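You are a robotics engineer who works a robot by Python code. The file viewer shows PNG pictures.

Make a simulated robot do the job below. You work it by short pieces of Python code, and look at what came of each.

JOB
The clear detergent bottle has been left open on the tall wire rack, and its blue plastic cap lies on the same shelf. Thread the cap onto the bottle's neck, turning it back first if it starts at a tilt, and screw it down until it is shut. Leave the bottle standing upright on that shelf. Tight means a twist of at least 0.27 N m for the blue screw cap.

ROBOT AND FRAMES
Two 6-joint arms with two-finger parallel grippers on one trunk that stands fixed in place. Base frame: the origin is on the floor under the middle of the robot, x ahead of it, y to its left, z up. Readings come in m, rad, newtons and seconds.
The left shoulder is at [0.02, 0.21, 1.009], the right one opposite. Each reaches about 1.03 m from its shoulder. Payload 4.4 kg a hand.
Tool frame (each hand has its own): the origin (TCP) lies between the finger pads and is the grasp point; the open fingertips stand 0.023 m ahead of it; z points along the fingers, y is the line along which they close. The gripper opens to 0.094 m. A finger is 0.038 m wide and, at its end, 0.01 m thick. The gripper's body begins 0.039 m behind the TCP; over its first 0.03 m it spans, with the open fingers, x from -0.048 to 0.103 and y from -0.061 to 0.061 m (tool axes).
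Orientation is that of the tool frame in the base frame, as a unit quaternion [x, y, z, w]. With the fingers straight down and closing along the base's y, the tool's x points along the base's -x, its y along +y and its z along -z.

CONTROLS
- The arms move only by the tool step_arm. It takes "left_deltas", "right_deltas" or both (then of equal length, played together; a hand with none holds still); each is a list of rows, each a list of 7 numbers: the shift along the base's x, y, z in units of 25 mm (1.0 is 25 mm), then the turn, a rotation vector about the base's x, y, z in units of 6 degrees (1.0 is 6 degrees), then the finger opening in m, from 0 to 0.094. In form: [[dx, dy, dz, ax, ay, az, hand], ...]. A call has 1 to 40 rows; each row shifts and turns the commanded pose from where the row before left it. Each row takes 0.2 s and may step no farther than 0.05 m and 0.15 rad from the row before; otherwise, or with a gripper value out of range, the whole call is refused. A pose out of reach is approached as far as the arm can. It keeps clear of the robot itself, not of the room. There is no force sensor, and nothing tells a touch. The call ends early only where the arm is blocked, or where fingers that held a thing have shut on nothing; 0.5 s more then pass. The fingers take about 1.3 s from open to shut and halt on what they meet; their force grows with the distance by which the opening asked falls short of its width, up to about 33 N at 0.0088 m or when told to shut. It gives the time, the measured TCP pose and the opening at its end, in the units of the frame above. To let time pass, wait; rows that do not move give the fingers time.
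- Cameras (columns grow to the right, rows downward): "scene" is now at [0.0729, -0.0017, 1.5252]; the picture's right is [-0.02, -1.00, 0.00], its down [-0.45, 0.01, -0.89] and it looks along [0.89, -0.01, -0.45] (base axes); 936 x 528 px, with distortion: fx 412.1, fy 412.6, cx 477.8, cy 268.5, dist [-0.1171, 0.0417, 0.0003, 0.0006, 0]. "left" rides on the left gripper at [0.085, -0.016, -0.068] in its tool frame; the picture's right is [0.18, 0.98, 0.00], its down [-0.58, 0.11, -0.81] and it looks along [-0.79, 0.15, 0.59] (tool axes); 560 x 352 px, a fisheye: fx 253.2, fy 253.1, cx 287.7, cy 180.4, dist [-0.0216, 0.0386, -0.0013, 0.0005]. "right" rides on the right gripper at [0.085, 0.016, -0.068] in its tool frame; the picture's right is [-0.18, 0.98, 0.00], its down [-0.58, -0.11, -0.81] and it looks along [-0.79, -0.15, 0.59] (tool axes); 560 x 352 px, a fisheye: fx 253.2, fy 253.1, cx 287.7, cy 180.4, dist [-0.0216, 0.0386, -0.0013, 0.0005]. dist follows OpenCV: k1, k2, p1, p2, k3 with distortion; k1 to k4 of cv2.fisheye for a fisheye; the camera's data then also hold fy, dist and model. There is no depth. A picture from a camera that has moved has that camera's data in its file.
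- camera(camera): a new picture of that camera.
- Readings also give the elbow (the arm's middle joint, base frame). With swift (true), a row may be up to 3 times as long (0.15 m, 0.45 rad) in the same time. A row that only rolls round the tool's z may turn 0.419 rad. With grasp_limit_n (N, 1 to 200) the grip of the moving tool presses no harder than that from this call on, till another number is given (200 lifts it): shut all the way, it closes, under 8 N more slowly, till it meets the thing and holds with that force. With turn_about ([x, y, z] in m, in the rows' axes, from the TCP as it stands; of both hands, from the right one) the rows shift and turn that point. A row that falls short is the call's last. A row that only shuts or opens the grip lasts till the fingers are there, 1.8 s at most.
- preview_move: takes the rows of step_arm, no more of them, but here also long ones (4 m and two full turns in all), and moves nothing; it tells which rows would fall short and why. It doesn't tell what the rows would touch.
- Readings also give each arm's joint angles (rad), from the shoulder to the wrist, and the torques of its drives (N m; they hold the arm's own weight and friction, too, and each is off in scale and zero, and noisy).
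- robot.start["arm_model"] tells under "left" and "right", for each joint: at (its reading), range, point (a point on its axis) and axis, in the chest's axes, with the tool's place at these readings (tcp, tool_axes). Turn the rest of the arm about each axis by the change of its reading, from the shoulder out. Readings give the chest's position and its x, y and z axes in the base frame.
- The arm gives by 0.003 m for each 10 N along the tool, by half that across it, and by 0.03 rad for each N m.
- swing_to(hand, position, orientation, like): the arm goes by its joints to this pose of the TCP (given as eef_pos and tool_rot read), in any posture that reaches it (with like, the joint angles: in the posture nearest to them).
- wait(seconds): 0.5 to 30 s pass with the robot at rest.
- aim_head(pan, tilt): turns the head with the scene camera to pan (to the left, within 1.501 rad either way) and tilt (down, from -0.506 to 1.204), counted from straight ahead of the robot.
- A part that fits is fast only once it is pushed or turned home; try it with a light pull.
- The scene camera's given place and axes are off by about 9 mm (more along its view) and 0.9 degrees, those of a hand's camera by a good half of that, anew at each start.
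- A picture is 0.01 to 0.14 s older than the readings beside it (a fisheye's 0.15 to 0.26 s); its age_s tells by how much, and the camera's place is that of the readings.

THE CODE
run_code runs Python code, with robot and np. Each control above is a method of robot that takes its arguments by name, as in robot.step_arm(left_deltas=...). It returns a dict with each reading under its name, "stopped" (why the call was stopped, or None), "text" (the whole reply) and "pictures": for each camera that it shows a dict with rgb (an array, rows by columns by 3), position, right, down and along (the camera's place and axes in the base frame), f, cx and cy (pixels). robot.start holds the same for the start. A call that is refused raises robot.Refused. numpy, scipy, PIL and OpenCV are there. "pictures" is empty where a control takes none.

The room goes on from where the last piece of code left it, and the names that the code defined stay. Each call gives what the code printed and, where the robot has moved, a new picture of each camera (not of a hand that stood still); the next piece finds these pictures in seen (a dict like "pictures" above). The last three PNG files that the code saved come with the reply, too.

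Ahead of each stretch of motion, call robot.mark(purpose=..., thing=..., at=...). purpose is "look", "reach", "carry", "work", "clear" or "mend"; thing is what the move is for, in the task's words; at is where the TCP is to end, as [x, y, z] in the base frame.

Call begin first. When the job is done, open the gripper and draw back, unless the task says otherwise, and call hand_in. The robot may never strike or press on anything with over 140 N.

Request:
begin()

```text
The code runs in /workdir/runs/start0.
time: 0.0
left_eef_pos: [0.4214, 0.1565, 1.4288]
left_tool_rot: [0.0, 1.0, 0.0, 0.0]
left_width: 0.094
left_joint angles: [-0.71, 0.138, 0.0, 1.363, -0.276, 1.864, 0.66]
left_joint torques: [-4.28, -7.85, -0.05, -9.74, -1.46, 0.11, -0.01]
left_elbow: [0.1004, 0.3032, 1.4623]
right_eef_pos: [0.4112, -0.1793, 1.4716]
right_tool_rot: [0.0, 1.0, -0.001, 0.0]
right_width: 0.0941
right_joint angles: [-0.71, 0.141, 0.0, 1.229, -0.288, 1.988, 0.621]
right_joint torques: [-6.12, -6.76, 0.66, -8.65, -1.12, -0.07, -0.04]
right_elbow: [0.1011, -0.3015, 1.4662]
chest position: [0.0, -0.001, 1.008]
chest axes: [[1.0, 0.0, 0.0], [0.0, 1.0, 0.0], [0.0, 0.0, 1.0]]
head pan, tilt: [-0.017, 0.471]
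at 0 s; pictures: scene, right, left
```

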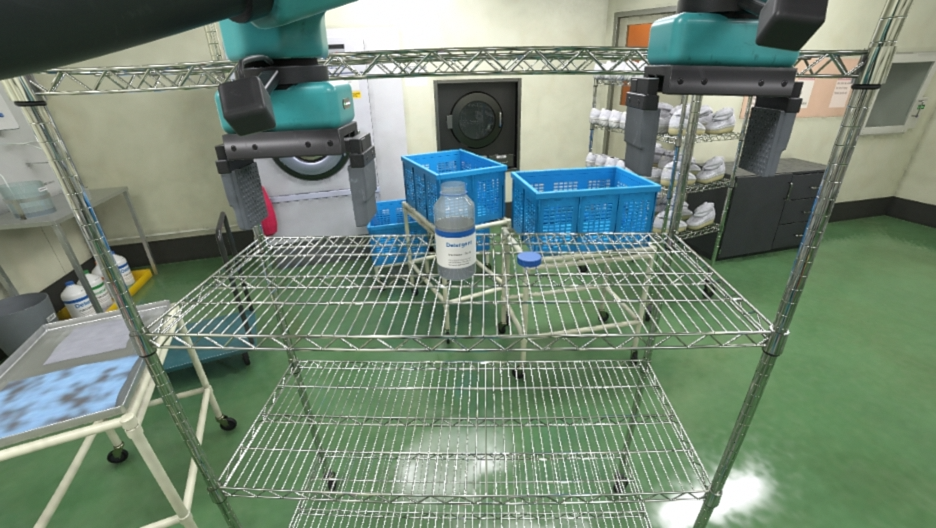

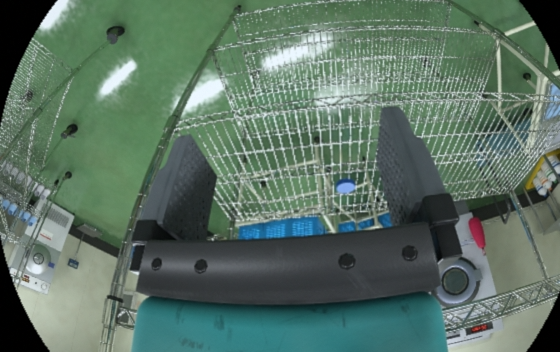

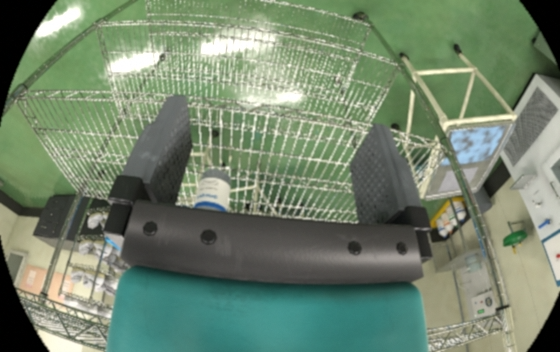

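```python
s=robot.start
print(s.keys())
import pprint
pprint.pprint(s['arm_model'])
for k,p in s['pictures'].items():
    print(k,{a:b for a,b in p.items() if a!='rgb'})
from PIL import Image
p=robot.camera(camera='scene')
print(p.keys())
im=Image.fromarray(p['pictures']['scene']['rgb'])
im.resize((1872,1056),Image.LANCZOS).save('a.png')
im.crop((400,160,600,320)).resize((1400,1120),Image.BICUBIC).save('b.png')
```

```text
dict_keys(['stopped', 'text', 'time', 'left_eef_pos', 'left_tool_rot', 'left_width', 'left_joint angles', 'left_joint torques', 'left_elbow', 'right_eef_pos', 'right_tool_rot', 'right_width', 'right_joint angles', 'right_joint torques', 'right_elbow', 'chest position', 'chest axes', 'head pan, tilt', 'pictures', 'arm_model'])
{'left': {'at': [-0.71052, 0.13753, 0.0, 1.36258, -0.27489, 1.86436, 0.66026],
          'axis': [[0.0, 0.3429, 0.9394],
                   [0.6523, 0.712, -0.2599],
                   [0.0, 0.0, 0.0],
                   [0.6523, 0.712, -0.2599],
                   [-0.7561, 0.587, -0.2894],
                   [0.6133, 0.7899, -0.0001],
                   [0.0, 0.0, 1.0]],
          'point': [[0.02, 0.1484, -0.1677],
                    [0.02, 0.2096, 0.0],
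                    [0.0346, 0.2455, 0.1348],
                    [0.0994, 0.3023, 0.4532],
                    [0.1868, 0.2485, 0.5253],
                    [0.4206, 0.1565, 0.5982],
                    [0.4206, 0.1565, 0.5282]],
          'range': [[-2.25147, 2.25147],
                    [-1.46608, 2.05949],
                    [0.0, 0.0],
                    [0.03491, 2.56563],
                    [-2.86234, 2.86234],
                    [-2.00713, 2.00713],
                    [-3.00197, 3.00197]],
          'slides': [False, False, False, False, False, False, False],
          'tcp': [0.4206, 0.1565, 0.4212],
          'tool_axes': [[-1.0, 0.0, 0.0], [0.0, 1.0, 0.0], [0.0, 0.0, -1.0]]},
 'right': {'at': [-0.71017, 0.14172, 0.0, 1.22889, -0.28833, 1.98863, 0.62134],
           'axis': [[0.0, 0.3429, -0.9394],
                    [-0.6519, 0.7123, 0.26],
                    [0.0, 0.0, 0.0],
                    [-0.6519, 0.7123, 0.26],
                    [0.7432, 0.532, 0.4059],
                    [-0.5821, 0.8131, 0.0001],
                    [0.0, 0.0001, -1.0]],
           'point': [[0.02, -0.1484, -0.1677],
                     [0.02, -0.2096, 0.0],
                     [0.035, -0.2451, 0.1349],
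                     [0.1008, -0.3011, 0.4532],
                     [0.1827, -0.2568, 0.5373],
                     [0.411, -0.1802, 0.6395],
                     [0.411, -0.1802, 0.5695]],
           'range': [[-2.25147, 2.25147],
                     [-1.46608, 2.05949],
                     [0.0, 0.0],
                     [0.03491, 2.56563],
                     [-2.86234, 2.86234],
                     [-2.00713, 2.00713],
                     [-3.00197, 3.00197]],
           'slides': [False, False, False, False, False, False, False],
           'tcp': [0.411, -0.1802, 0.4625],
           'tool_axes': [[-1.0, 0.0, 0.0],
                         [0.0, 1.0, 0.0001],
                         [0.0, 0.0001, -1.0]]}}
scene {'position': array([ 0.0729, -0.0017,  1.5252]), 'right': array([-0.0168, -0.9999,  0.    ]), 'down': array([-0.4545,  0.0076, -0.8907]), 'along': array([ 0.8906, -0.0149, -0.4546]), 'f': 412.1, 'cx': 477.8, 'cy': 268.5, 'fy': 412.6, 'dist': array([-0.1171,  0.0417,  0.0003,  0.0006,  0.    ]), 'model': 'radial', 'age_s': 0.027}
right {'position': array([ 0.3256, -0.1639,  1.5394]), 'right': array([ 1.863e-01,  9.825e-01, -3.000e-04]), 'down': array([ 0.5813, -0.11  ,  0.8062]), 'along': array([ 0.7921, -0.1503, -0.5916]), 'f': 253.2, 'cx': 287.7, 'cy': 180.4, 'fy': 253.1, 'dist': array([-0.0216,  0.0386, -0.0013,  0.0005]), 'model': 'fisheye', 'age_s': 0.156}
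left {'position': array([0.3346, 0.1399, 1.4992]), 'right': array([-0.1844,  0.9828, -0.001 ]), 'down': array([0.5803, 0.1097, 0.807 ]), 'along': array([ 0.7932,  0.1482, -0.5907]), 'f': 253.2, 'cx': 287.7, 'cy': 180.4, 'fy': 253.1, 'dist': array([-0.0216,  0.0386, -0.0013,  0.0005]), 'model': 'fisheye', 'age_s': 0.187}
dict_keys(['stopped', 'text', 'taken', 'pictures'])
at 0 s; pictures: a.png, b.png
```

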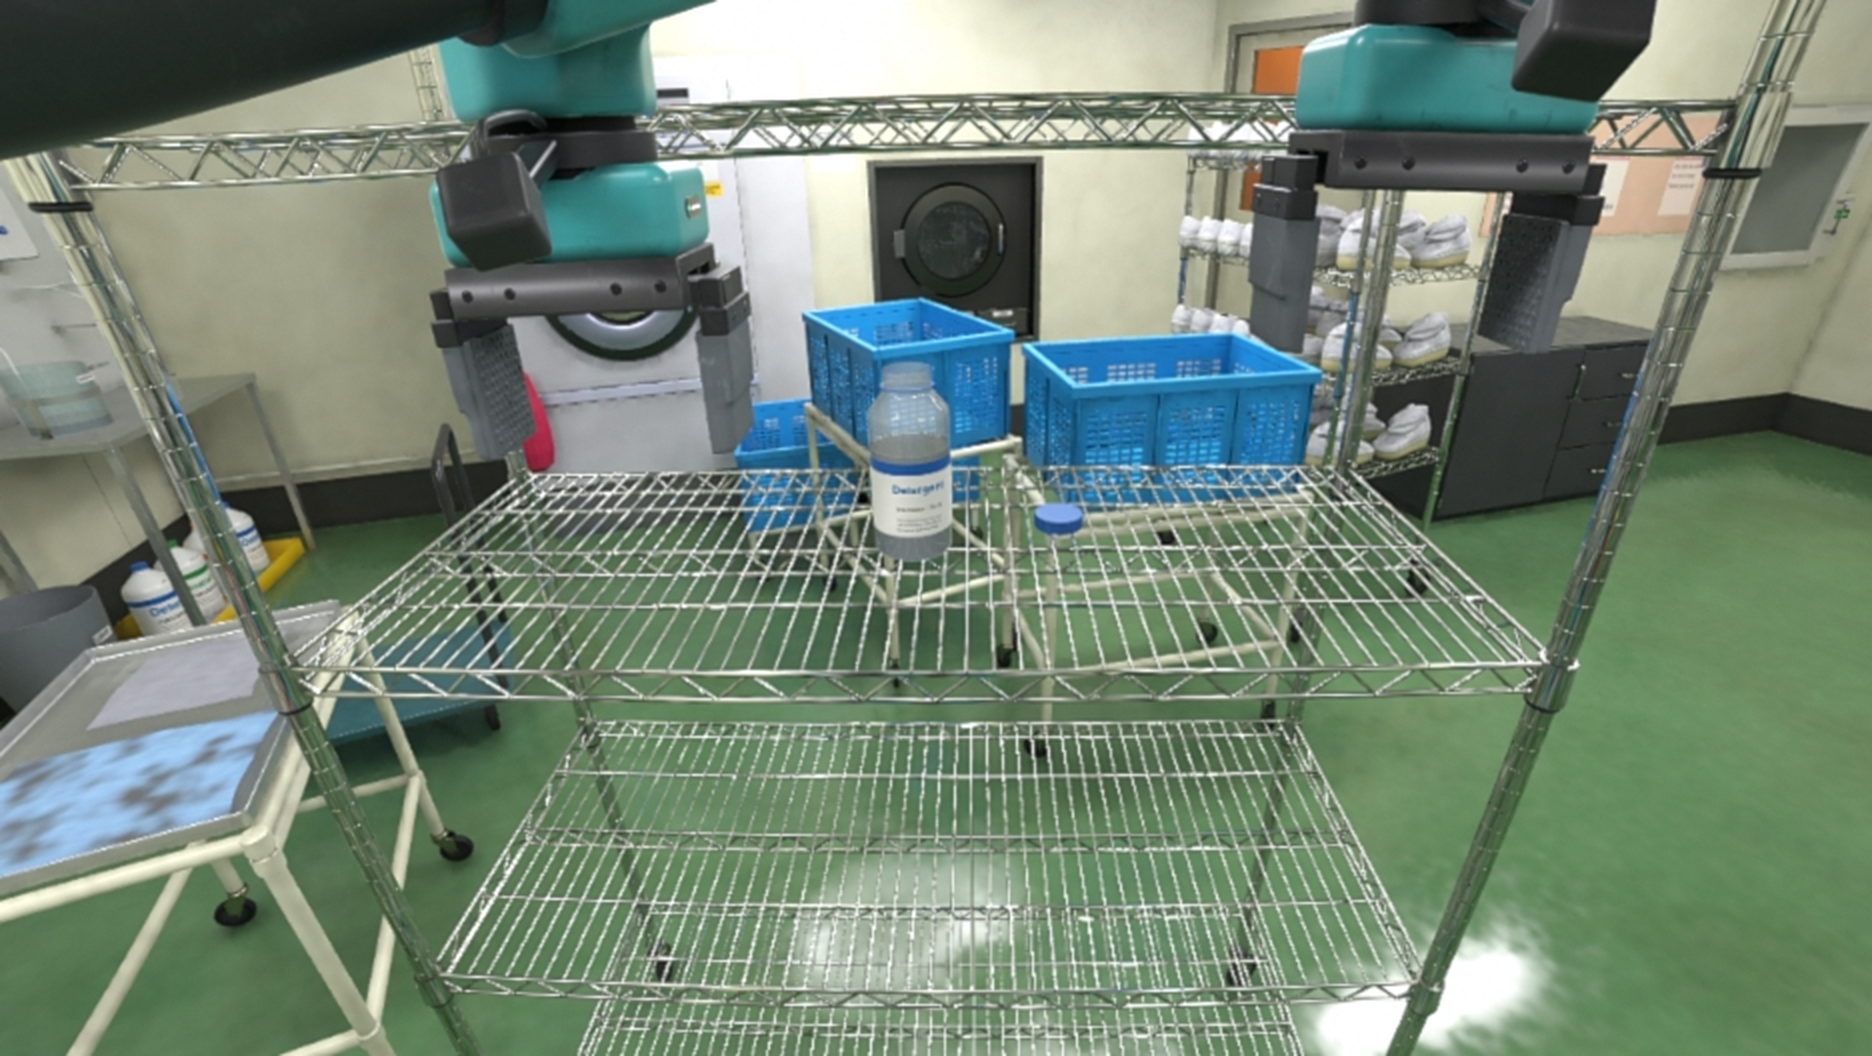

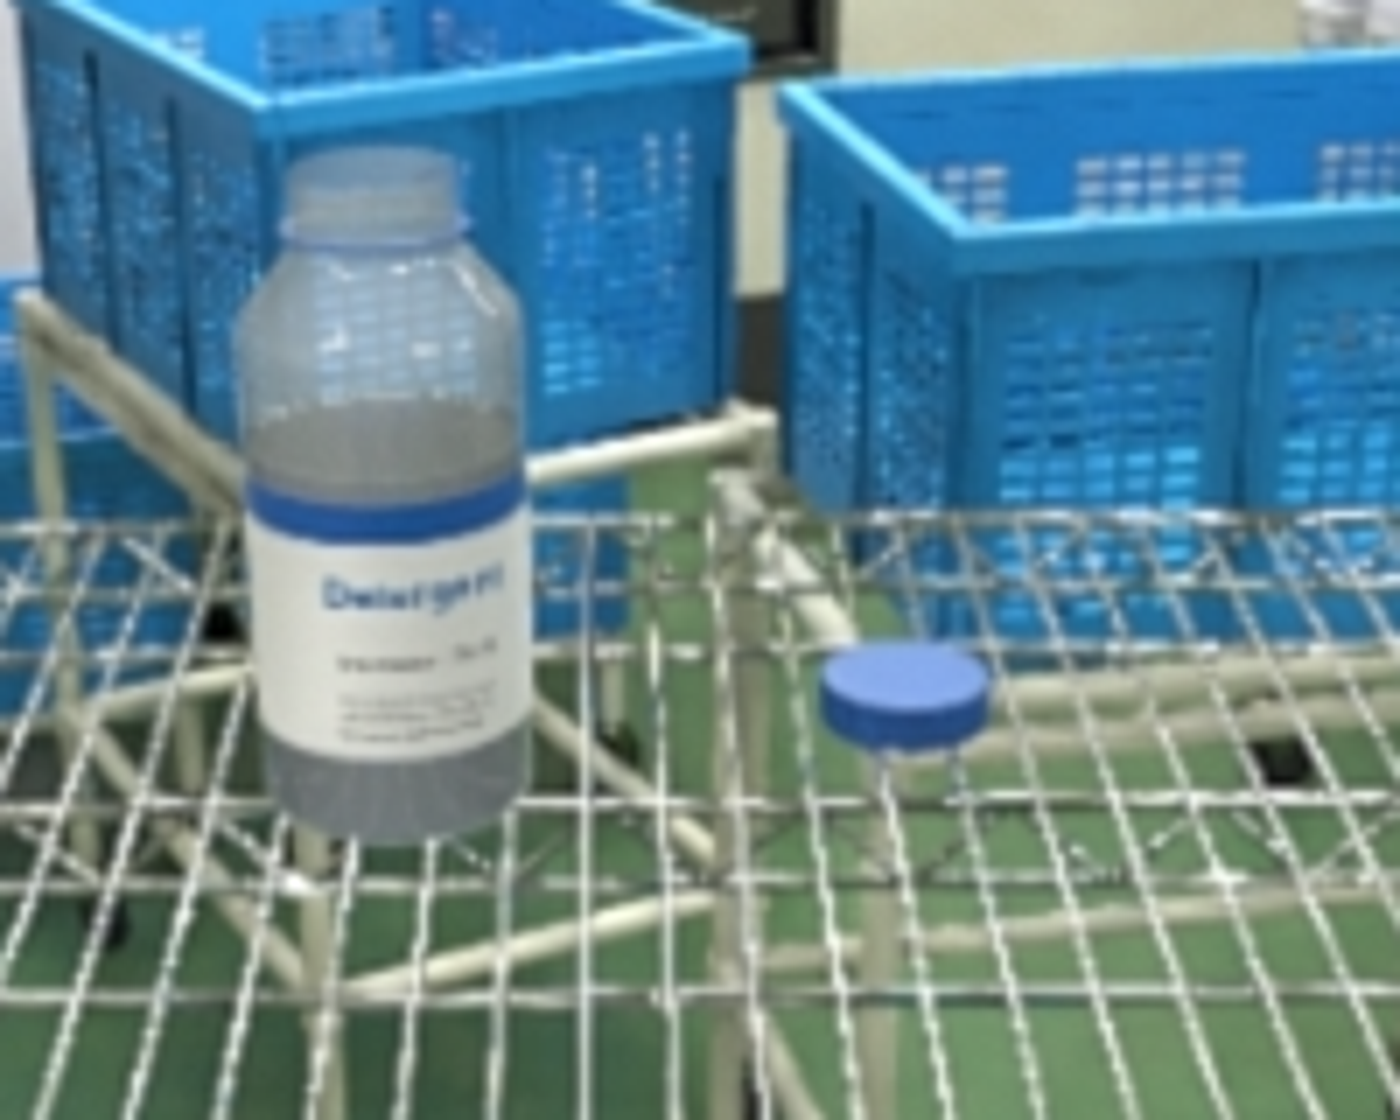

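```python
import cv2
from scipy.spatial.transform import Rotation as Ro
from scipy.optimize import least_squares
def Kof(p): return np.array([[p['f'],0,p['cx']],[0,p['fy'],p['cy']],[0,0,1.]])
def Rof(p):
    R=np.array([p['right'],p['down'],p['along']]).T
    u,_,v=np.linalg.svd(R); return u@v
def ray(p,uv):
    a=np.array(uv,float).reshape(-1,1,2)
    if p['model']=='fisheye': n=cv2.fisheye.undistortPoints(a,Kof(p),np.array(p['dist'],float))
    else: n=cv2.undistortPointsIter(a,Kof(p),np.array(p['dist'],float),None,None,(3,100,1e-9))
    n=n.reshape(-1,2); d=np.c_[n,np.ones(len(n))]@Rof(p).T
    d/=np.linalg.norm(d,axis=1)[:,None]
    return d[0] if np.ndim(uv)==1 else d
def proj(p,X):
    X0=np.array(X,float); Xc=(X0.reshape(-1,3)-p['position'])@Rof(p)
    if p['model']=='fisheye':
        r=np.hypot(Xc[:,0],Xc[:,1]); th=np.arctan2(r,Xc[:,2]); k=p['dist']
        td=th*(1+k[0]*th**2+k[1]*th**4+k[2]*th**6+k[3]*th**8)
        uv=np.c_[p['f']*td*Xc[:,0]/r+p['cx'],p['fy']*td*Xc[:,1]/r+p['cy']]
    else:
        uv=cv2.projectPoints(Xc.reshape(-1,1,3),np.zeros(3),np.zeros(3),Kof(p),np.array(p['dist'],float))[0].reshape(-1,2)
    return uv[0] if X0.ndim==1 else uv
def tri(obs):
    A=np.zeros((3,3));b=np.zeros(3)
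    for p,uv in obs:
        d=ray(p,uv);M=np.eye(3)-np.outer(d,d);A+=M;b+=M@p['position']
    X=np.linalg.solve(A,b)
    return X,[np.round(proj(p,X)-uv,1) for p,uv in obs]
def onz(p,uv,z):
    d=ray(p,uv);return p['position']+d*(z-p['position'][2])/d[2]
def crop(p,box,sc,name):
    Image.fromarray(p['rgb']).crop(box).resize((int((box[2]-box[0])*sc),int((box[3]-box[1])*sc)),Image.BICUBIC).save(name)
def cam(c): return robot.camera(camera=c)['pictures'][c]
np.set_printoptions(precision=4,suppress=True)
S0=cam('scene');L0=cam('left');R0=cam('right')
crop(L0,(0,0,560,352),3,'a.png');crop(R0,(0,0,560,352),3,'b.png')
print(tri([(S0,(400+906/7-.5,160+676/7-.5)),(R0,(345.5,187))]))
```

```text
(array([ 0.8909, -0.1204,  1.1485]), [array([-3.2, -4.5]), array([-2.9, -3.4])])
at 0 s; pictures: a.png, b.png
```

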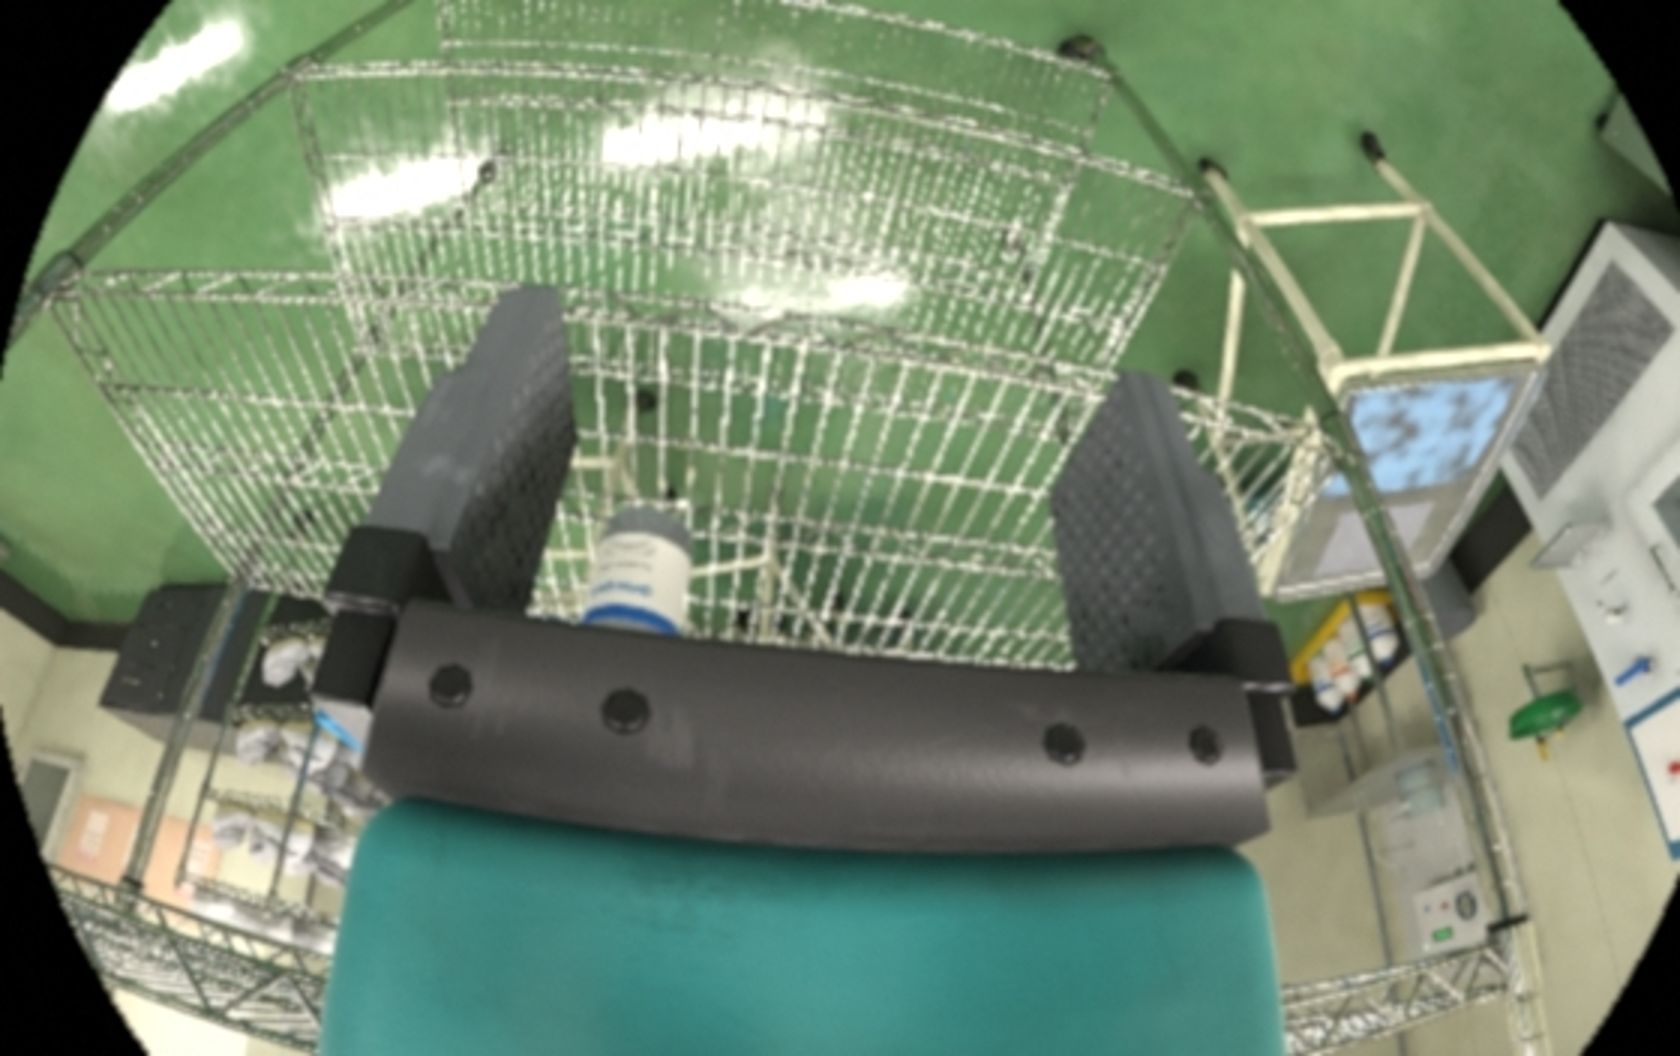

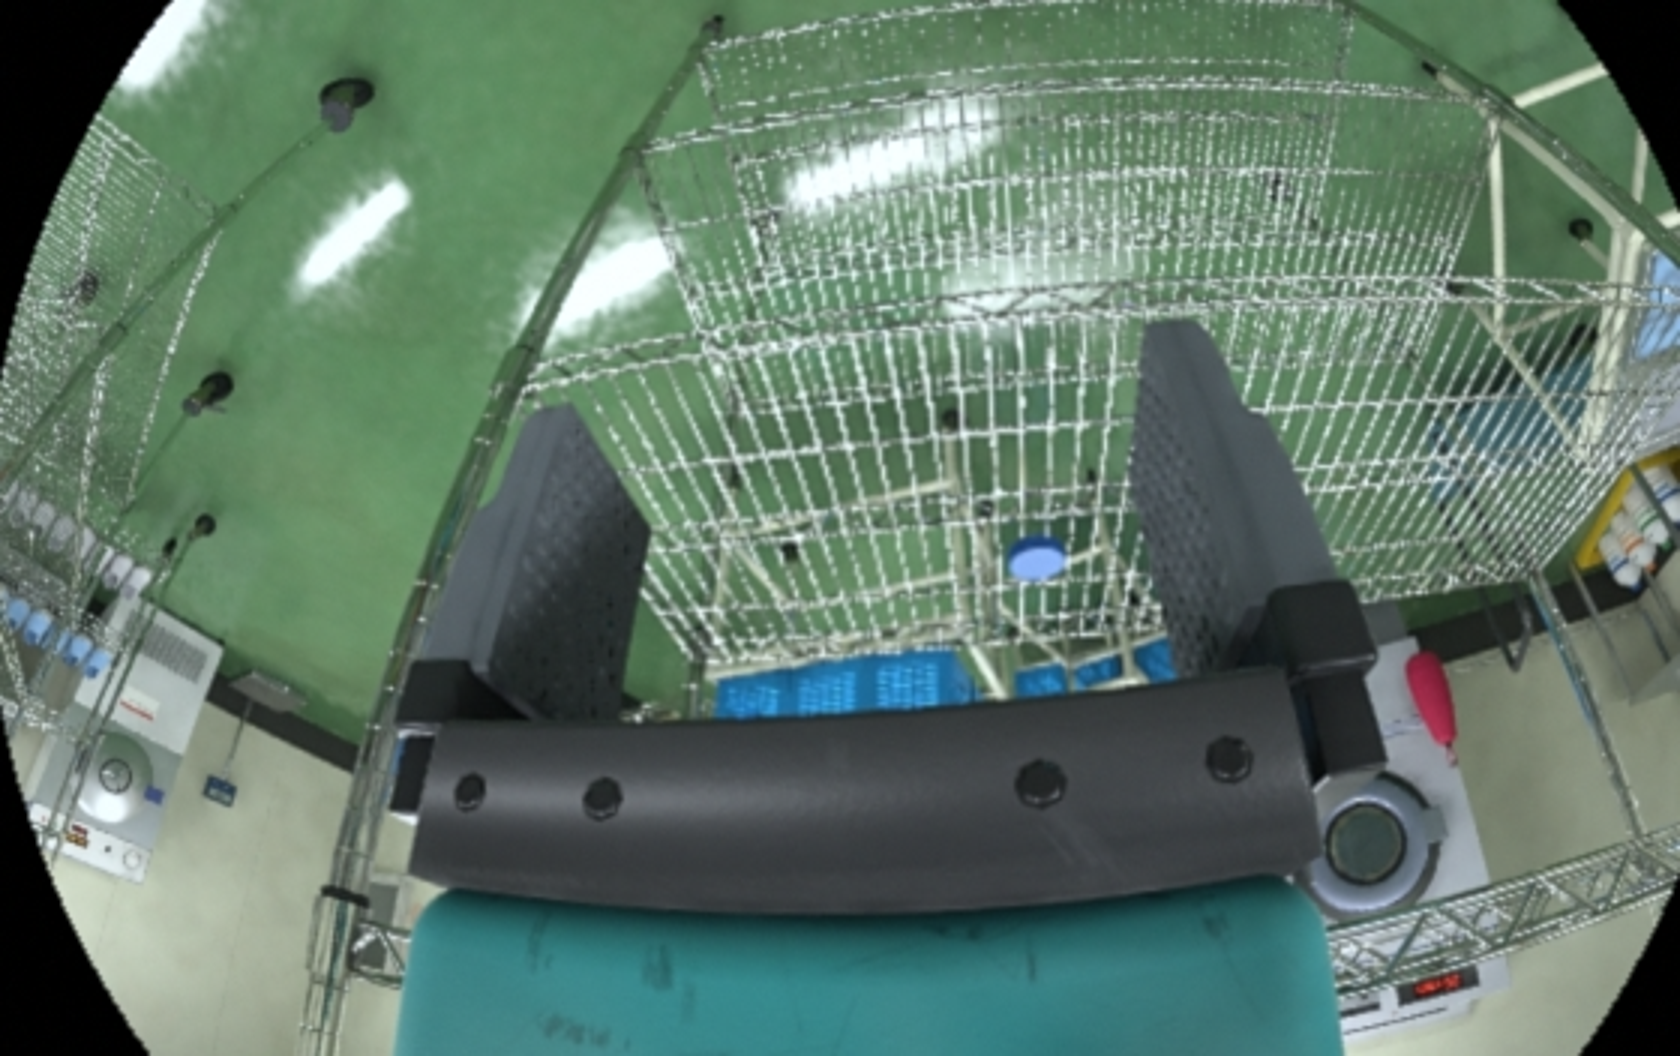

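```python
def u(x,y,s): return np.array([(x+.5)/s-.5,(y+.5)/s-.5])
pts={
'ringR':{'S':u(1732,173,2),'R':u(345,895,3)},
'ringL':{'S':u(60,207,2),'L':u(1508,923,3)},
'wFR':{'S':u(1557,662,2),'R':u(510,385,3),'L':u(50,288,3)},
'wFL':{'S':u(280,668,2),'L':u(1352,455,3)},
'lFR':{'S':u(1428,985,2),'R':u(628,158,3),'L':u(293,75,3)},
'lFL':{'S':u(430,975,2),'R':u(1500,110,3),'L':u(1203,205,3)},
'bot':{'S':u(914,560,2),'L':u(655,505,3)},
'w1':{'S':u(1035,748,2),'L':u(645,400,3),'R':u(950,418,3)},
'w2':{'S':u(1207,632,2),'R':u(790,550,3)},
'w3':{'S':u(455,845,2),'L':u(1185,380,3),'R':u(1585,335,3)},
'cap':{'S':np.array((400+906/7-.5,160+676/7-.5)),'R':u(1037,563,3)},
}
C={'S':S0,'L':L0,'R':R0}
for k,v in pts.items(): print(k,tri([(C[c],x) for c,x in v.items()]))
def adj(p,d):
    q=dict(p);R=Ro.from_rotvec(d[3:]).as_matrix()
    q['position']=p['position']+d[:3]
    for a in('right','down','along'): q[a]=R@p[a]
    return q
X0=np.concatenate([np.zeros(18)]+[tri([(C[c],x) for c,x in v.items()])[0] for v in pts.values()])
sig=np.r_[[.006]*3,[.01]*3,[.003]*3,[.006]*3,[.003]*3,[.006]*3]
def res(x):
    cs={c:adj(C[c],x[6*i:6*i+6]) for i,c in enumerate('SLR')}
    r=[x[:18]/sig]
    for i,v in enumerate(pts.values()):
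        for c,o in v.items(): r.append((proj(cs[c],x[18+3*i:21+3*i])-o)/1.2)
    return np.concatenate(r)
r=least_squares(res,X0,loss='soft_l1')
print(r.x[:18].reshape(3,6),r.cost)
for i,k in enumerate(pts): print(k,r.x[18+3*i:21+3*i])
S0a=adj(S0,r.x[:6])
```

```text
ringR (array([ 0.7325, -0.6252,  1.5031]), [array([-5.1,  4.2]), array([-2.3,  2.2])])
ringL (array([0.6376, 0.5906, 1.4972]), [array([-0.6, -4.3]), array([ 0.1, -2.9])])
wFR (array([ 0.6476, -0.5408,  1.0929]), [array([-11.8,   3.1]), array([-5. ,  0.3]), array([-2.6,  1.5])])
wFL (array([0.6567, 0.6188, 1.1036]), [array([-5.8, -2.3]), array([-3.3, -1.8])])
lFR (array([ 0.6509, -0.5535,  0.6277]), [array([-9.9, -1.5]), array([-4.3, -1.5]), array([-1.4,  1.2])])
lFL (array([0.6689, 0.6324, 0.6597]), [array([-7.3, -6.3]), array([-2.9, -3.4]), array([-2. , -0.1])])
bot (array([0.9101, 0.039 , 1.0621]), [array([-2.5,  2.7]), array([-2.3,  1.9])])
w1 (array([ 1.8597, -0.2231, -0.0411]), [array([-5.5, -2.1]), array([-1.6,  0.8]), array([-2.3, -2. ])])
w2 (array([ 1.9531, -0.7041,  0.2933]), [array([-3.6, -4.1]), array([-2.5, -2.5])])
w3 (array([0.6682, 0.4702, 1.0202]), [array([ -0.9, -58.1]), array([-3.9, -7.2]), array([ -4.3, -30.2])])
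cap (array([ 0.8941, -0.1208,  1.1472]), [array([-3.3, -4.6]), array([-3. , -3.4])])
[[ 0.0018  0.0083 -0.0029  0.021  -0.0058  0.0035]
 [-0.0001 -0.0002  0.0011  0.0006 -0.0031  0.0002]
 [-0.0004 -0.001  -0.0004 -0.0074  0.011   0.0001]] 55.8051126382103
ringR [ 0.7031 -0.5881  1.4984]
ringL [0.6736 0.6416 1.5041]
wFR [ 0.6462 -0.5338  1.0922]
wFL [0.6525 0.6217 1.1163]
lFR [ 0.6533 -0.5471  0.6197]
lFL [0.675  0.6518 0.6468]
bot [0.8577 0.0517 1.1008]
w1 [ 1.8841 -0.2124 -0.0672]
w2 [ 2.2697 -0.7989  0.0553]
w3 [1.3131 1.117  0.1831]
cap [ 0.9407 -0.1146  1.1162]
at 0 s; pictures: none, as the robot has not moved
```

```python
del pts['w3']['R']
pts['wBR']={'S':u(1340,467,2),'L':u(240,575,3)}
pts['ringBR']={'L':u(131,886,3)}
del pts['ringBR']
names=list(pts)
X0=np.concatenate([np.zeros(18)]+[tri([(C[c],x) for c,x in v.items()])[0] for v in pts.values()])
def res2(x):
    P={k:x[18+3*i:21+3*i] for i,k in enumerate(names)}
    e=[P['ringR'][2]-P['ringL'][2],P['wFR'][2]-P['wFL'][2],P['lFR'][2]-P['lFL'][2],P['bot'][2]-P['wFR'][2]-0.003,P['cap'][2]-P['wFR'][2]-0.016,P['wBR'][2]-P['wFR'][2],
       P['w1'][2]-.04,P['w2'][2]-.04]
    for a,b in(('ringR','wFR'),('lFR','wFR'),('ringL','wFL'),('lFL','wFL')): e+=list(P[a][:2]-P[b][:2])
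    return np.r_[res(x),np.array(e)/0.004]
r=least_squares(res2,X0,loss='soft_l1')
print(r.x[:18].reshape(3,6),r.cost)
for i,k in enumerate(pts): print(k,r.x[18+3*i:21+3*i])
print(np.round(r.fun,1))
S0a=adj(S0,r.x[:6])
AM=robot.start['arm_model'];CH=np.array([0,0,1.009])
def fk(h,q,allp=False):
    m=AM[h];R=np.eye(3);t=np.zeros(3);P=[]
    for i in range(7):
        a=np.array(m['axis'][i]);p=np.array(m['point'][i])
        P.append(R@p+t+CH)
        if i==2: continue
        Ri=Ro.from_rotvec(a/np.linalg.norm(a)*(q[i]-m['at'][i])).as_matrix()
        t=R@(p-Ri@p)+t;R=R@Ri
    T=R@np.array(m['tcp'])+t+CH;Rt=R@np.array(m['tool_axes']).T
    return (T,Rt,P) if allp else (T,Rt)
IDX=[0,1,3,4,5,6]
def ik(h,T,R,q0):
    rg=np.array(AM[h]['range'])[IDX]
    def f(x):
        q=np.zeros(7);q[IDX]=x;t,r=fk(h,q)
        return np.r_[t-T,0.2*Ro.from_matrix(r@R.T).as_rotvec()]
    s=least_squares(f,np.clip(np.array(q0)[IDX],rg[:,0]+1e-4,rg[:,1]-1e-4),bounds=(rg[:,0],rg[:,1]),max_nfev=60)
    q=np.zeros(7);q[IDX]=s.x
    return q,np.linalg.norm(s.fun)
def ikall(h,T,R,n=14):
    rg=np.array(AM[h]['range']);out=[];g=np.random.default_rng(0)
    for i in range(n):
        q,e=ik(h,T,R,g.uniform(rg[:,0],rg[:,1]))
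        if e<1e-4 and not any(np.abs(q-o).max()<.02 for o in out): out.append(q)
    return out
RD=np.diag([-1.,1,-1])
def Rz(d): return Ro.from_euler('z',d,degrees=True).as_matrix()
def Ry(d): return Ro.from_euler('y',d,degrees=True).as_matrix()
def tool(az,tilt,roll=0): return Rz(az)@Ry(-tilt)@RD@Rz(roll)
for roll in(0,180):
    print('R',roll,ikall('right',np.array([.92,-.115,1.13]),tool(6,45,roll)))
    print('L',roll,ikall('left',np.array([.88,.05,1.2]),tool(-20,90,roll)))
```

```text
[[ 0.0071  0.0081 -0.0036  0.0179 -0.0078  0.0072]
 [ 0.0004  0.      0.0023 -0.0029 -0.0037 -0.0004]
 [-0.0017 -0.0013 -0.001  -0.0014  0.0069  0.0007]] 11.326609850991185
ringR [ 0.6388 -0.5182  1.5034]
ringL [0.6687 0.6348 1.5031]
wFR [ 0.6379 -0.5188  1.1065]
wFL [0.6675 0.6355 1.1059]
lFR [ 0.6367 -0.5207  0.6653]
lFL [0.6673 0.6372 0.666 ]
bot [0.8491 0.052  1.1095]
w1 [ 1.7809 -0.1969  0.0398]
w2 [ 2.3087 -0.8042  0.0401]
w3 [1.3238 1.1224 0.168 ]
cap [ 0.9361 -0.1118  1.1224]
wBR [ 1.0889 -0.5164  1.1084]
[ 1.2  1.3 -0.6  1.8 -0.8  0.7  0.1  0.   0.8 -0.5 -0.6 -0.1 -0.6 -0.4
 -0.3 -0.2  1.1  0.1 -0.1 -0.2 -0.2 -0.3  0.1 -0.4  0.2 -0.7 -0.5  0.7
 -0.4  1.2 -1.1 -0.1 -0.2  0.4 -0.4  1.3  0.2 -1.1  0.6 -0.9  0.2 -0.3
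  0.3 -0.3 -0.4 -0.6  0.4 -0.1 -0.4  0.5 -0.6  0.5  0.5 -0.4 -0.  -0.2
  0.9 -0.4 -0.3  0.3 -0.4  0.5  0.2  0.   0.3  0.  -0.  -0.1 -0.1 -0.1
  0.4  0.7  0.8  0.6  0.1  0.2 -0.2  0.  -0.   0.5 -0.1  0.   0.2  0.1
 -0.3 -0.5  0.3 -0.2 -0.1  0.4]
R 0 [array([-0.2767,  0.9801,  0.    ,  0.8717, -0.6335,  0.6504,  0.413 ])]
L 0 [array([-0.3241,  0.807 ,  0.    ,  1.2859, -0.0135, -0.4046, -0.3185]), array([-0.1416,  0.815 ,  0.    ,  1.1643,  2.5571,  0.3425, -2.937 ])]
R 180 [array([-0.2766,  0.9801,  0.    ,  0.8717, -0.6334,  0.6504, -2.7286]), array([-0.1218,  1.0145,  0.    ,  0.6204,  2.7621, -0.7673,  0.0455])]
L 180 [array([-0.3241,  0.807 ,  0.    ,  1.2859, -0.0135, -0.4046,  2.823 ]), array([-0.1416,  0.815 ,  0.    ,  1.1643,  2.5571,  0.3425,  0.2046])]
at 0 s; pictures: none, as the robot has not moved
```

```python
crop(S0,(190,0,410,250),5,'a.png');crop(S0,(600,0,860,200),5,'b.png')
```

```text
at 0 s; pictures: a.png, b.png
```

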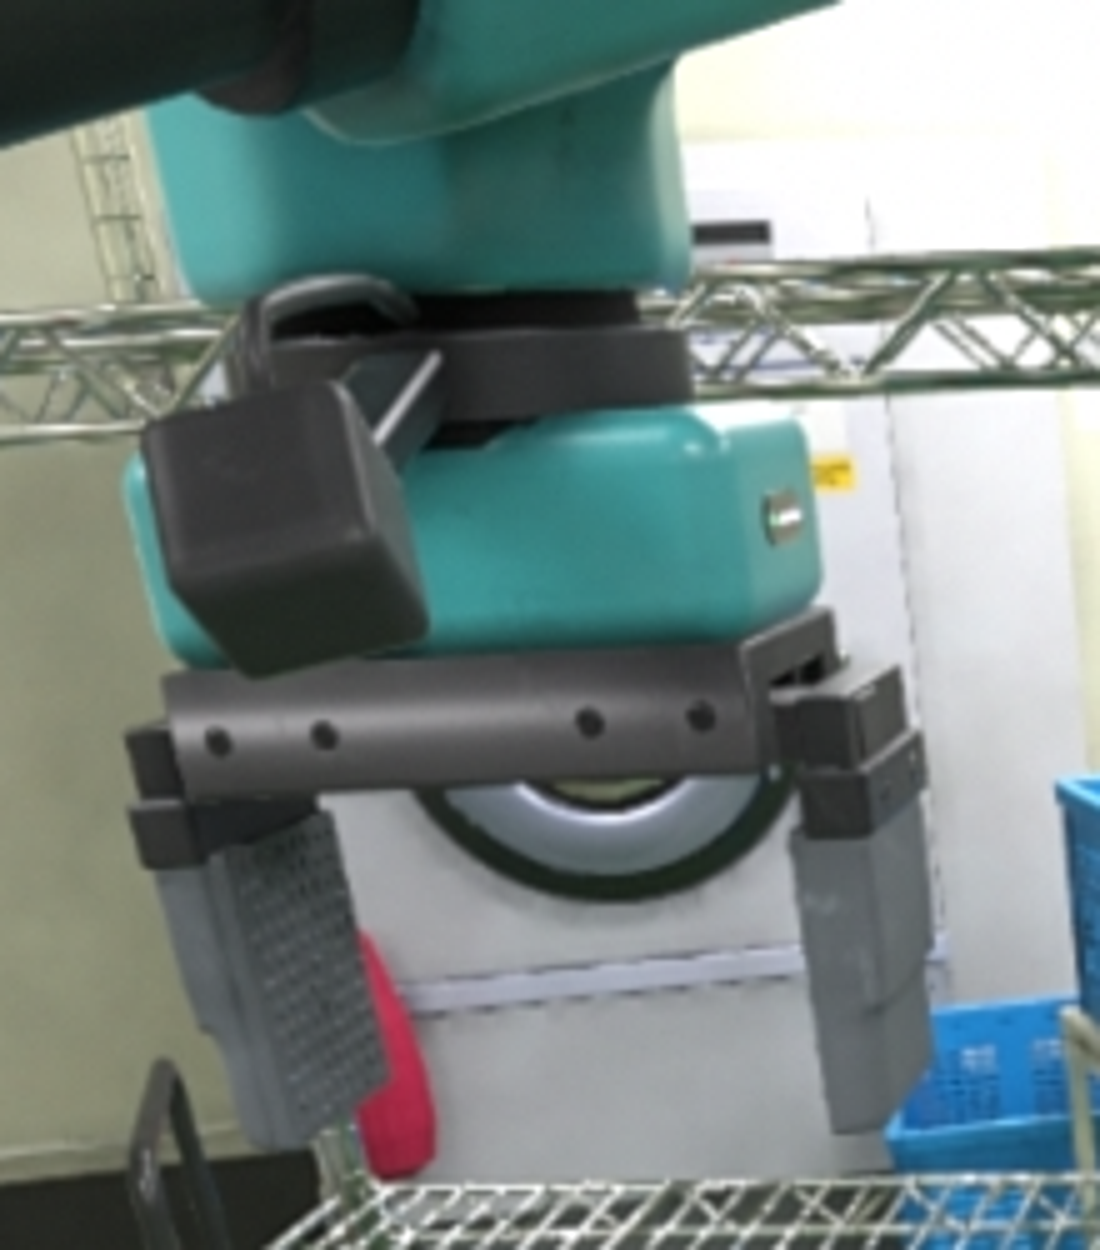

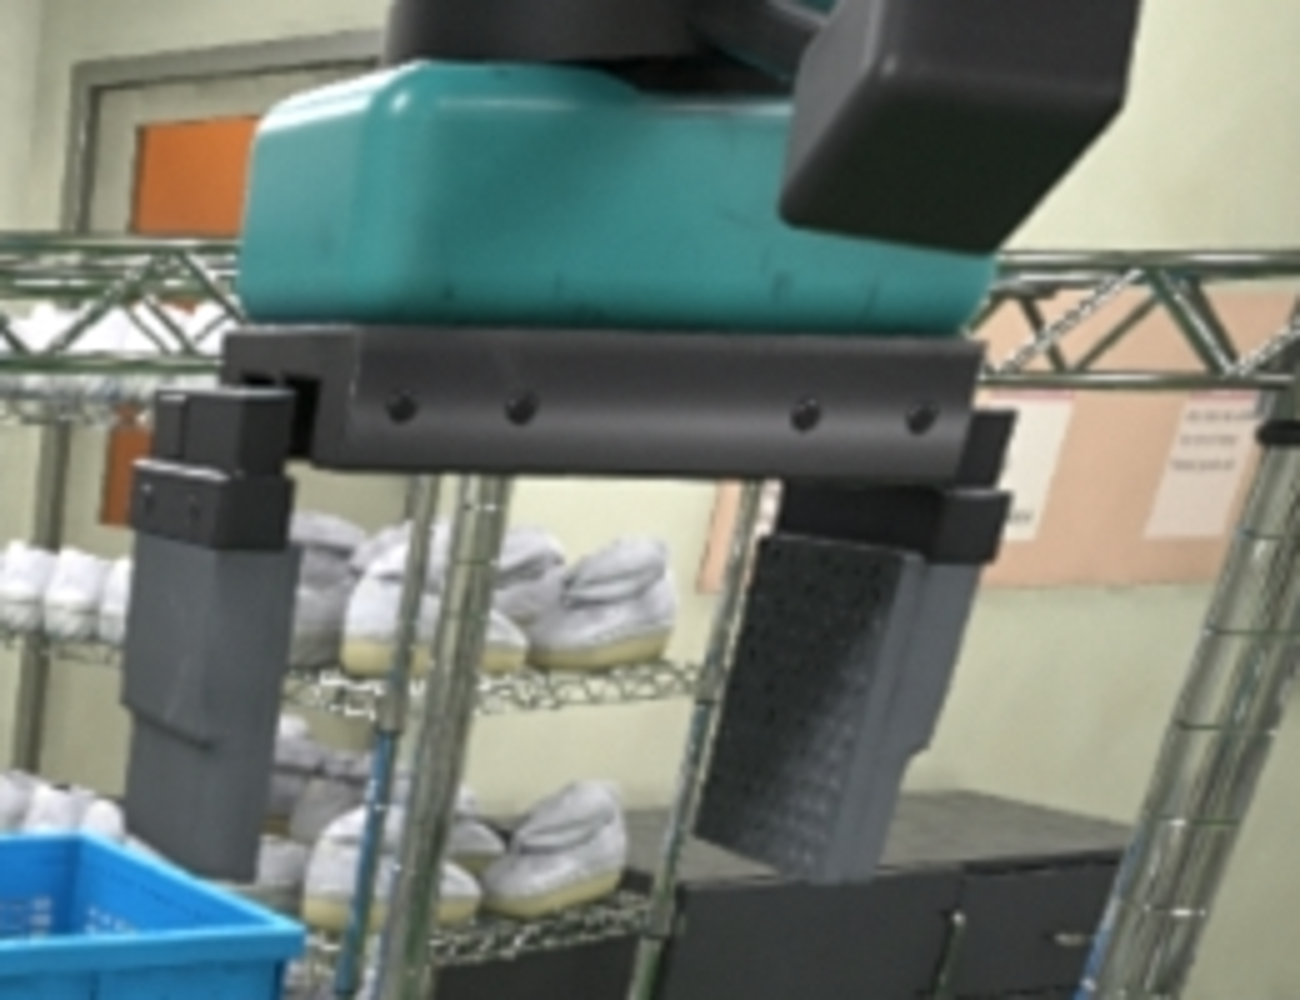

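```python
st=robot.start
def pose(r,h): return np.array(r[h+'_eef_pos']),Ro.from_quat(r[h+'_tool_rot']).as_matrix()
PL0=pose(st,'left');PR0=pose(st,'right')
for p,P in((L0,PL0),(R0,PR0)):
    print(P[1].T@(p['position']-P[0]),(P[1].T@Rof(p)).T)
oa=np.array([190,0]);ob=np.array([600,0])
G=[]
for k,xy in zip((3,2,1,0),[(218,742),(325,736),(590,722),(701,717)]): G.append(('S','L',k,u(*xy,5)+oa,.3))
for k,xy in zip((3,2,1,0),[(401,406),(520,408),(805,413),(921,416)]): G.append(('S','R',k,u(*xy,5)+ob,.3))
for k,xy in enumerate([(450,685),(625,710),(1063,744),(1205,745),(560,288),(577,440),(1120,372),(1050,490)]): G.append(('L','L',k,u(*xy,3),.5 if k<4 else 1))
for k,xy in enumerate([(469,791),(602,797),(1041,782),(1229,759),(572,404),(650,525),(1145,323),(1127,470)]): G.append(('R','R',k,u(*xy,3),.5 if k<4 else 1))
G+=[('S','L',7,u(388,1082,5)+oa,.7),('S','L',4,u(832,1131,5)+oa,.7),('S','L',6,u(298,1148,5)+oa,1.5),('S','R',6,u(255,880,5)+ob,.7),('S','R',5,u(692,832,5)+ob,.7),('S','R',4,u(825,882,5)+ob,1.5)]
def gp(g):
    sx,sz,y1,y2,w,tz,hy=g
    return np.array([[sx,-y2,sz],[sx,-y1,sz],[sx,y1,sz],[sx,y2,sz],[w,-hy,tz],[-w,-hy,tz],[w,hy,tz],[-w,hy,tz]])
n0=len(r.x)
def res3(x):
    cs={c:adj(C[c],x[6*i:6*i+6]) for i,c in enumerate('SLR')}
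    g=x[n0:n0+7];Q=gp(g);e=[res2(x[:n0]),(g[4:]-[.019,.023,.047])/[.002,.0005,.0003],x[n0+7:]/.0005]
    for c,h,k,o,s in G:
        P=PL0 if h=='L' else PR0
        d=x[n0+7:n0+10] if h=='L' else x[n0+10:n0+13]
        e.append((proj(cs[c],P[0]+d+P[1]@Q[k])-o)/s)
    return np.concatenate(e)
r3=least_squares(res3,np.r_[r.x,.025,-.045,.022,.04,.019,.023,.047,np.zeros(6)],loss='soft_l1',x_scale=.01)
print(r3.x[:18].reshape(3,6),r3.cost,r3.x[n0:])
for i,k in enumerate(pts): print(k,r3.x[18+3*i:21+3*i])
print(np.round(r3.fun[-2*len(G):],1))
S0a,L0a,R0a=[adj(C[c],r3.x[6*i:6*i+6]) for i,c in enumerate('SLR')]
```

```text
[ 0.0868 -0.0166 -0.0704] [[ 0.1844  0.9829  0.001 ]
 [-0.5803  0.1097 -0.8069]
 [-0.7932  0.1482  0.5906]]
[ 0.0856  0.0153 -0.0678] [[-0.1863  0.9825 -0.0017]
 [-0.5813 -0.1116 -0.806 ]
 [-0.7921 -0.1492  0.5919]]
[[ 0.0059  0.0062  0.0022  0.0176 -0.0054  0.0119]
 [-0.0041  0.0052  0.0039 -0.0031 -0.0071 -0.001 ]
 [-0.0053  0.0026  0.0001 -0.0072  0.0048  0.004 ]] 25.581377215929123 [ 0.0247 -0.0476  0.0215  0.0392  0.0175  0.0231  0.0474  0.0001 -0.0002
  0.0004  0.      0.     -0.0006]
ringR [ 0.6375 -0.5153  1.5078]
ringL [0.6631 0.635  1.5069]
wFR [ 0.636  -0.5165  1.1107]
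wFL [0.6622 0.6362 1.1103]
lFR [ 0.6353 -0.5195  0.6685]
lFL [0.6623 0.6383 0.6688]
bot [0.8467 0.0545 1.1133]
w1 [ 1.7834 -0.1931  0.0397]
w2 [ 2.3137 -0.7996  0.04  ]
w3 [1.3754 1.1808 0.1033]
cap [ 0.9305 -0.109   1.1273]
wBR [ 1.0865 -0.5124  1.1127]
[ 0.2 -0.3 -0.3 -0.1 -0.1  0.4  0.3  0.4  0.  -0.5  0.2 -0.3 -0.   0.4
 -0.4 -0.2 -0.  -0.4 -0.2  0.1  0.1 -0.1 -0.   0.2  0.3  0.7  0.6 -1.1
  0.4 -0.6  0.2  1.6  0.   0.2  0.1  0.5 -0.1  0.   0.1 -0.8  0.1 -0.4
 -0.5 -0.  -0.7  0.   0.3  0.4  0.4 -0.9 -0.9  0.1  0.3 -0.2  0.3  0.2
  0.9  0.2 -1.1  0.1]
at 0 s; pictures: none, as the robot has not moved
```

```python
def avg(c,n=6):
    ps=[cam(c) for _ in range(n)];p=dict(ps[-1]);p['rgb']=np.mean([q['rgb'].astype(float) for q in ps],0).round().astype(np.uint8);return p
S0a['rgb']=avg('scene')['rgb']
o=np.array([400,160]);ZS=1.112
b=onz(S0a,u(400,845,7)+o,ZS);print(b)
def axis_r(p,ul,ur):
    a=ray(p,ul);b=ray(p,ur);A=np.arctan2(a[1],a[0]);B=np.arctan2(b[1],b[0]);return (A+B)/2,np.sin(abs(A-B)/2)
az,sr=axis_r(S0a,u(250,560,7)+o,u(530,560,7)+o)
D=np.linalg.norm((b-S0a['position'])[:2])/(1-sr*.93);BC=S0a['position'][:2]+D*np.array([np.cos(az),np.sin(az)]);print(BC,2*D*sr)
def zat(p,uv,xy):
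    d=ray(p,uv);return p['position'][2]+np.linalg.norm(xy-p['position'][:2])*d[2]/np.linalg.norm(d[:2])
print('top',zat(S0a,u(372,170,7)+o,BC),'ring',zat(S0a,u(372,228,7)+o,BC),'shoulder',zat(S0a,u(380,325,7)+o,BC),'liq',zat(S0a,u(380,445,7)+o,BC))
print('neck',2*D*axis_r(S0a,u(289,175,7)+o,u(455,172,7)+o)[1])
c=onz(S0a,u(906,676,7)+o,ZS+.015);print(c,np.linalg.norm(onz(S0a,u(821,680,7)+o,c[2])-onz(S0a,u(991,676,7)+o,c[2])))
def circ(c,r,n=60,R=np.eye(3)):
    t=np.linspace(0,2*np.pi,n);return np.array(c)+np.c_[r*np.cos(t),r*np.sin(t),0*t]@R.T
from PIL import ImageDraw
def over(p,box,sc,name,curves=(),col='red'):
    im=Image.fromarray(p['rgb']).crop(box).resize((int((box[2]-box[0])*sc),int((box[3]-box[1])*sc)),Image.BICUBIC);d=ImageDraw.Draw(im)
    for cv in curves:
        for x,y in (proj(p,np.array(cv).reshape(-1,3))-box[:2]+.5)*sc-.5: d.ellipse([x-1,y-1,x+1,y+1],fill=col)
    im.save(name)
over(S0a,(420,170,560,290),9,'a.png',[circ([*BC,z],rr) for z,rr in((ZS+.004,D*sr),(1.25,D*sr),(1.297,.023))]+[circ(c,.027),circ(c-[0,0,.015],.027)])
```

```text
[0.8497 0.0529 1.112 ]
[0.8892 0.0544] 0.08489794895569351
top 1.3100204878256225 ring 1.2929102408560307 shoulder 1.2635743481436819 liq 1.226245999758015
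neck 0.047517756637640844
[ 0.9319 -0.1097  1.127 ] 0.05578016230684393
at 0 s; pictures: a.png
```

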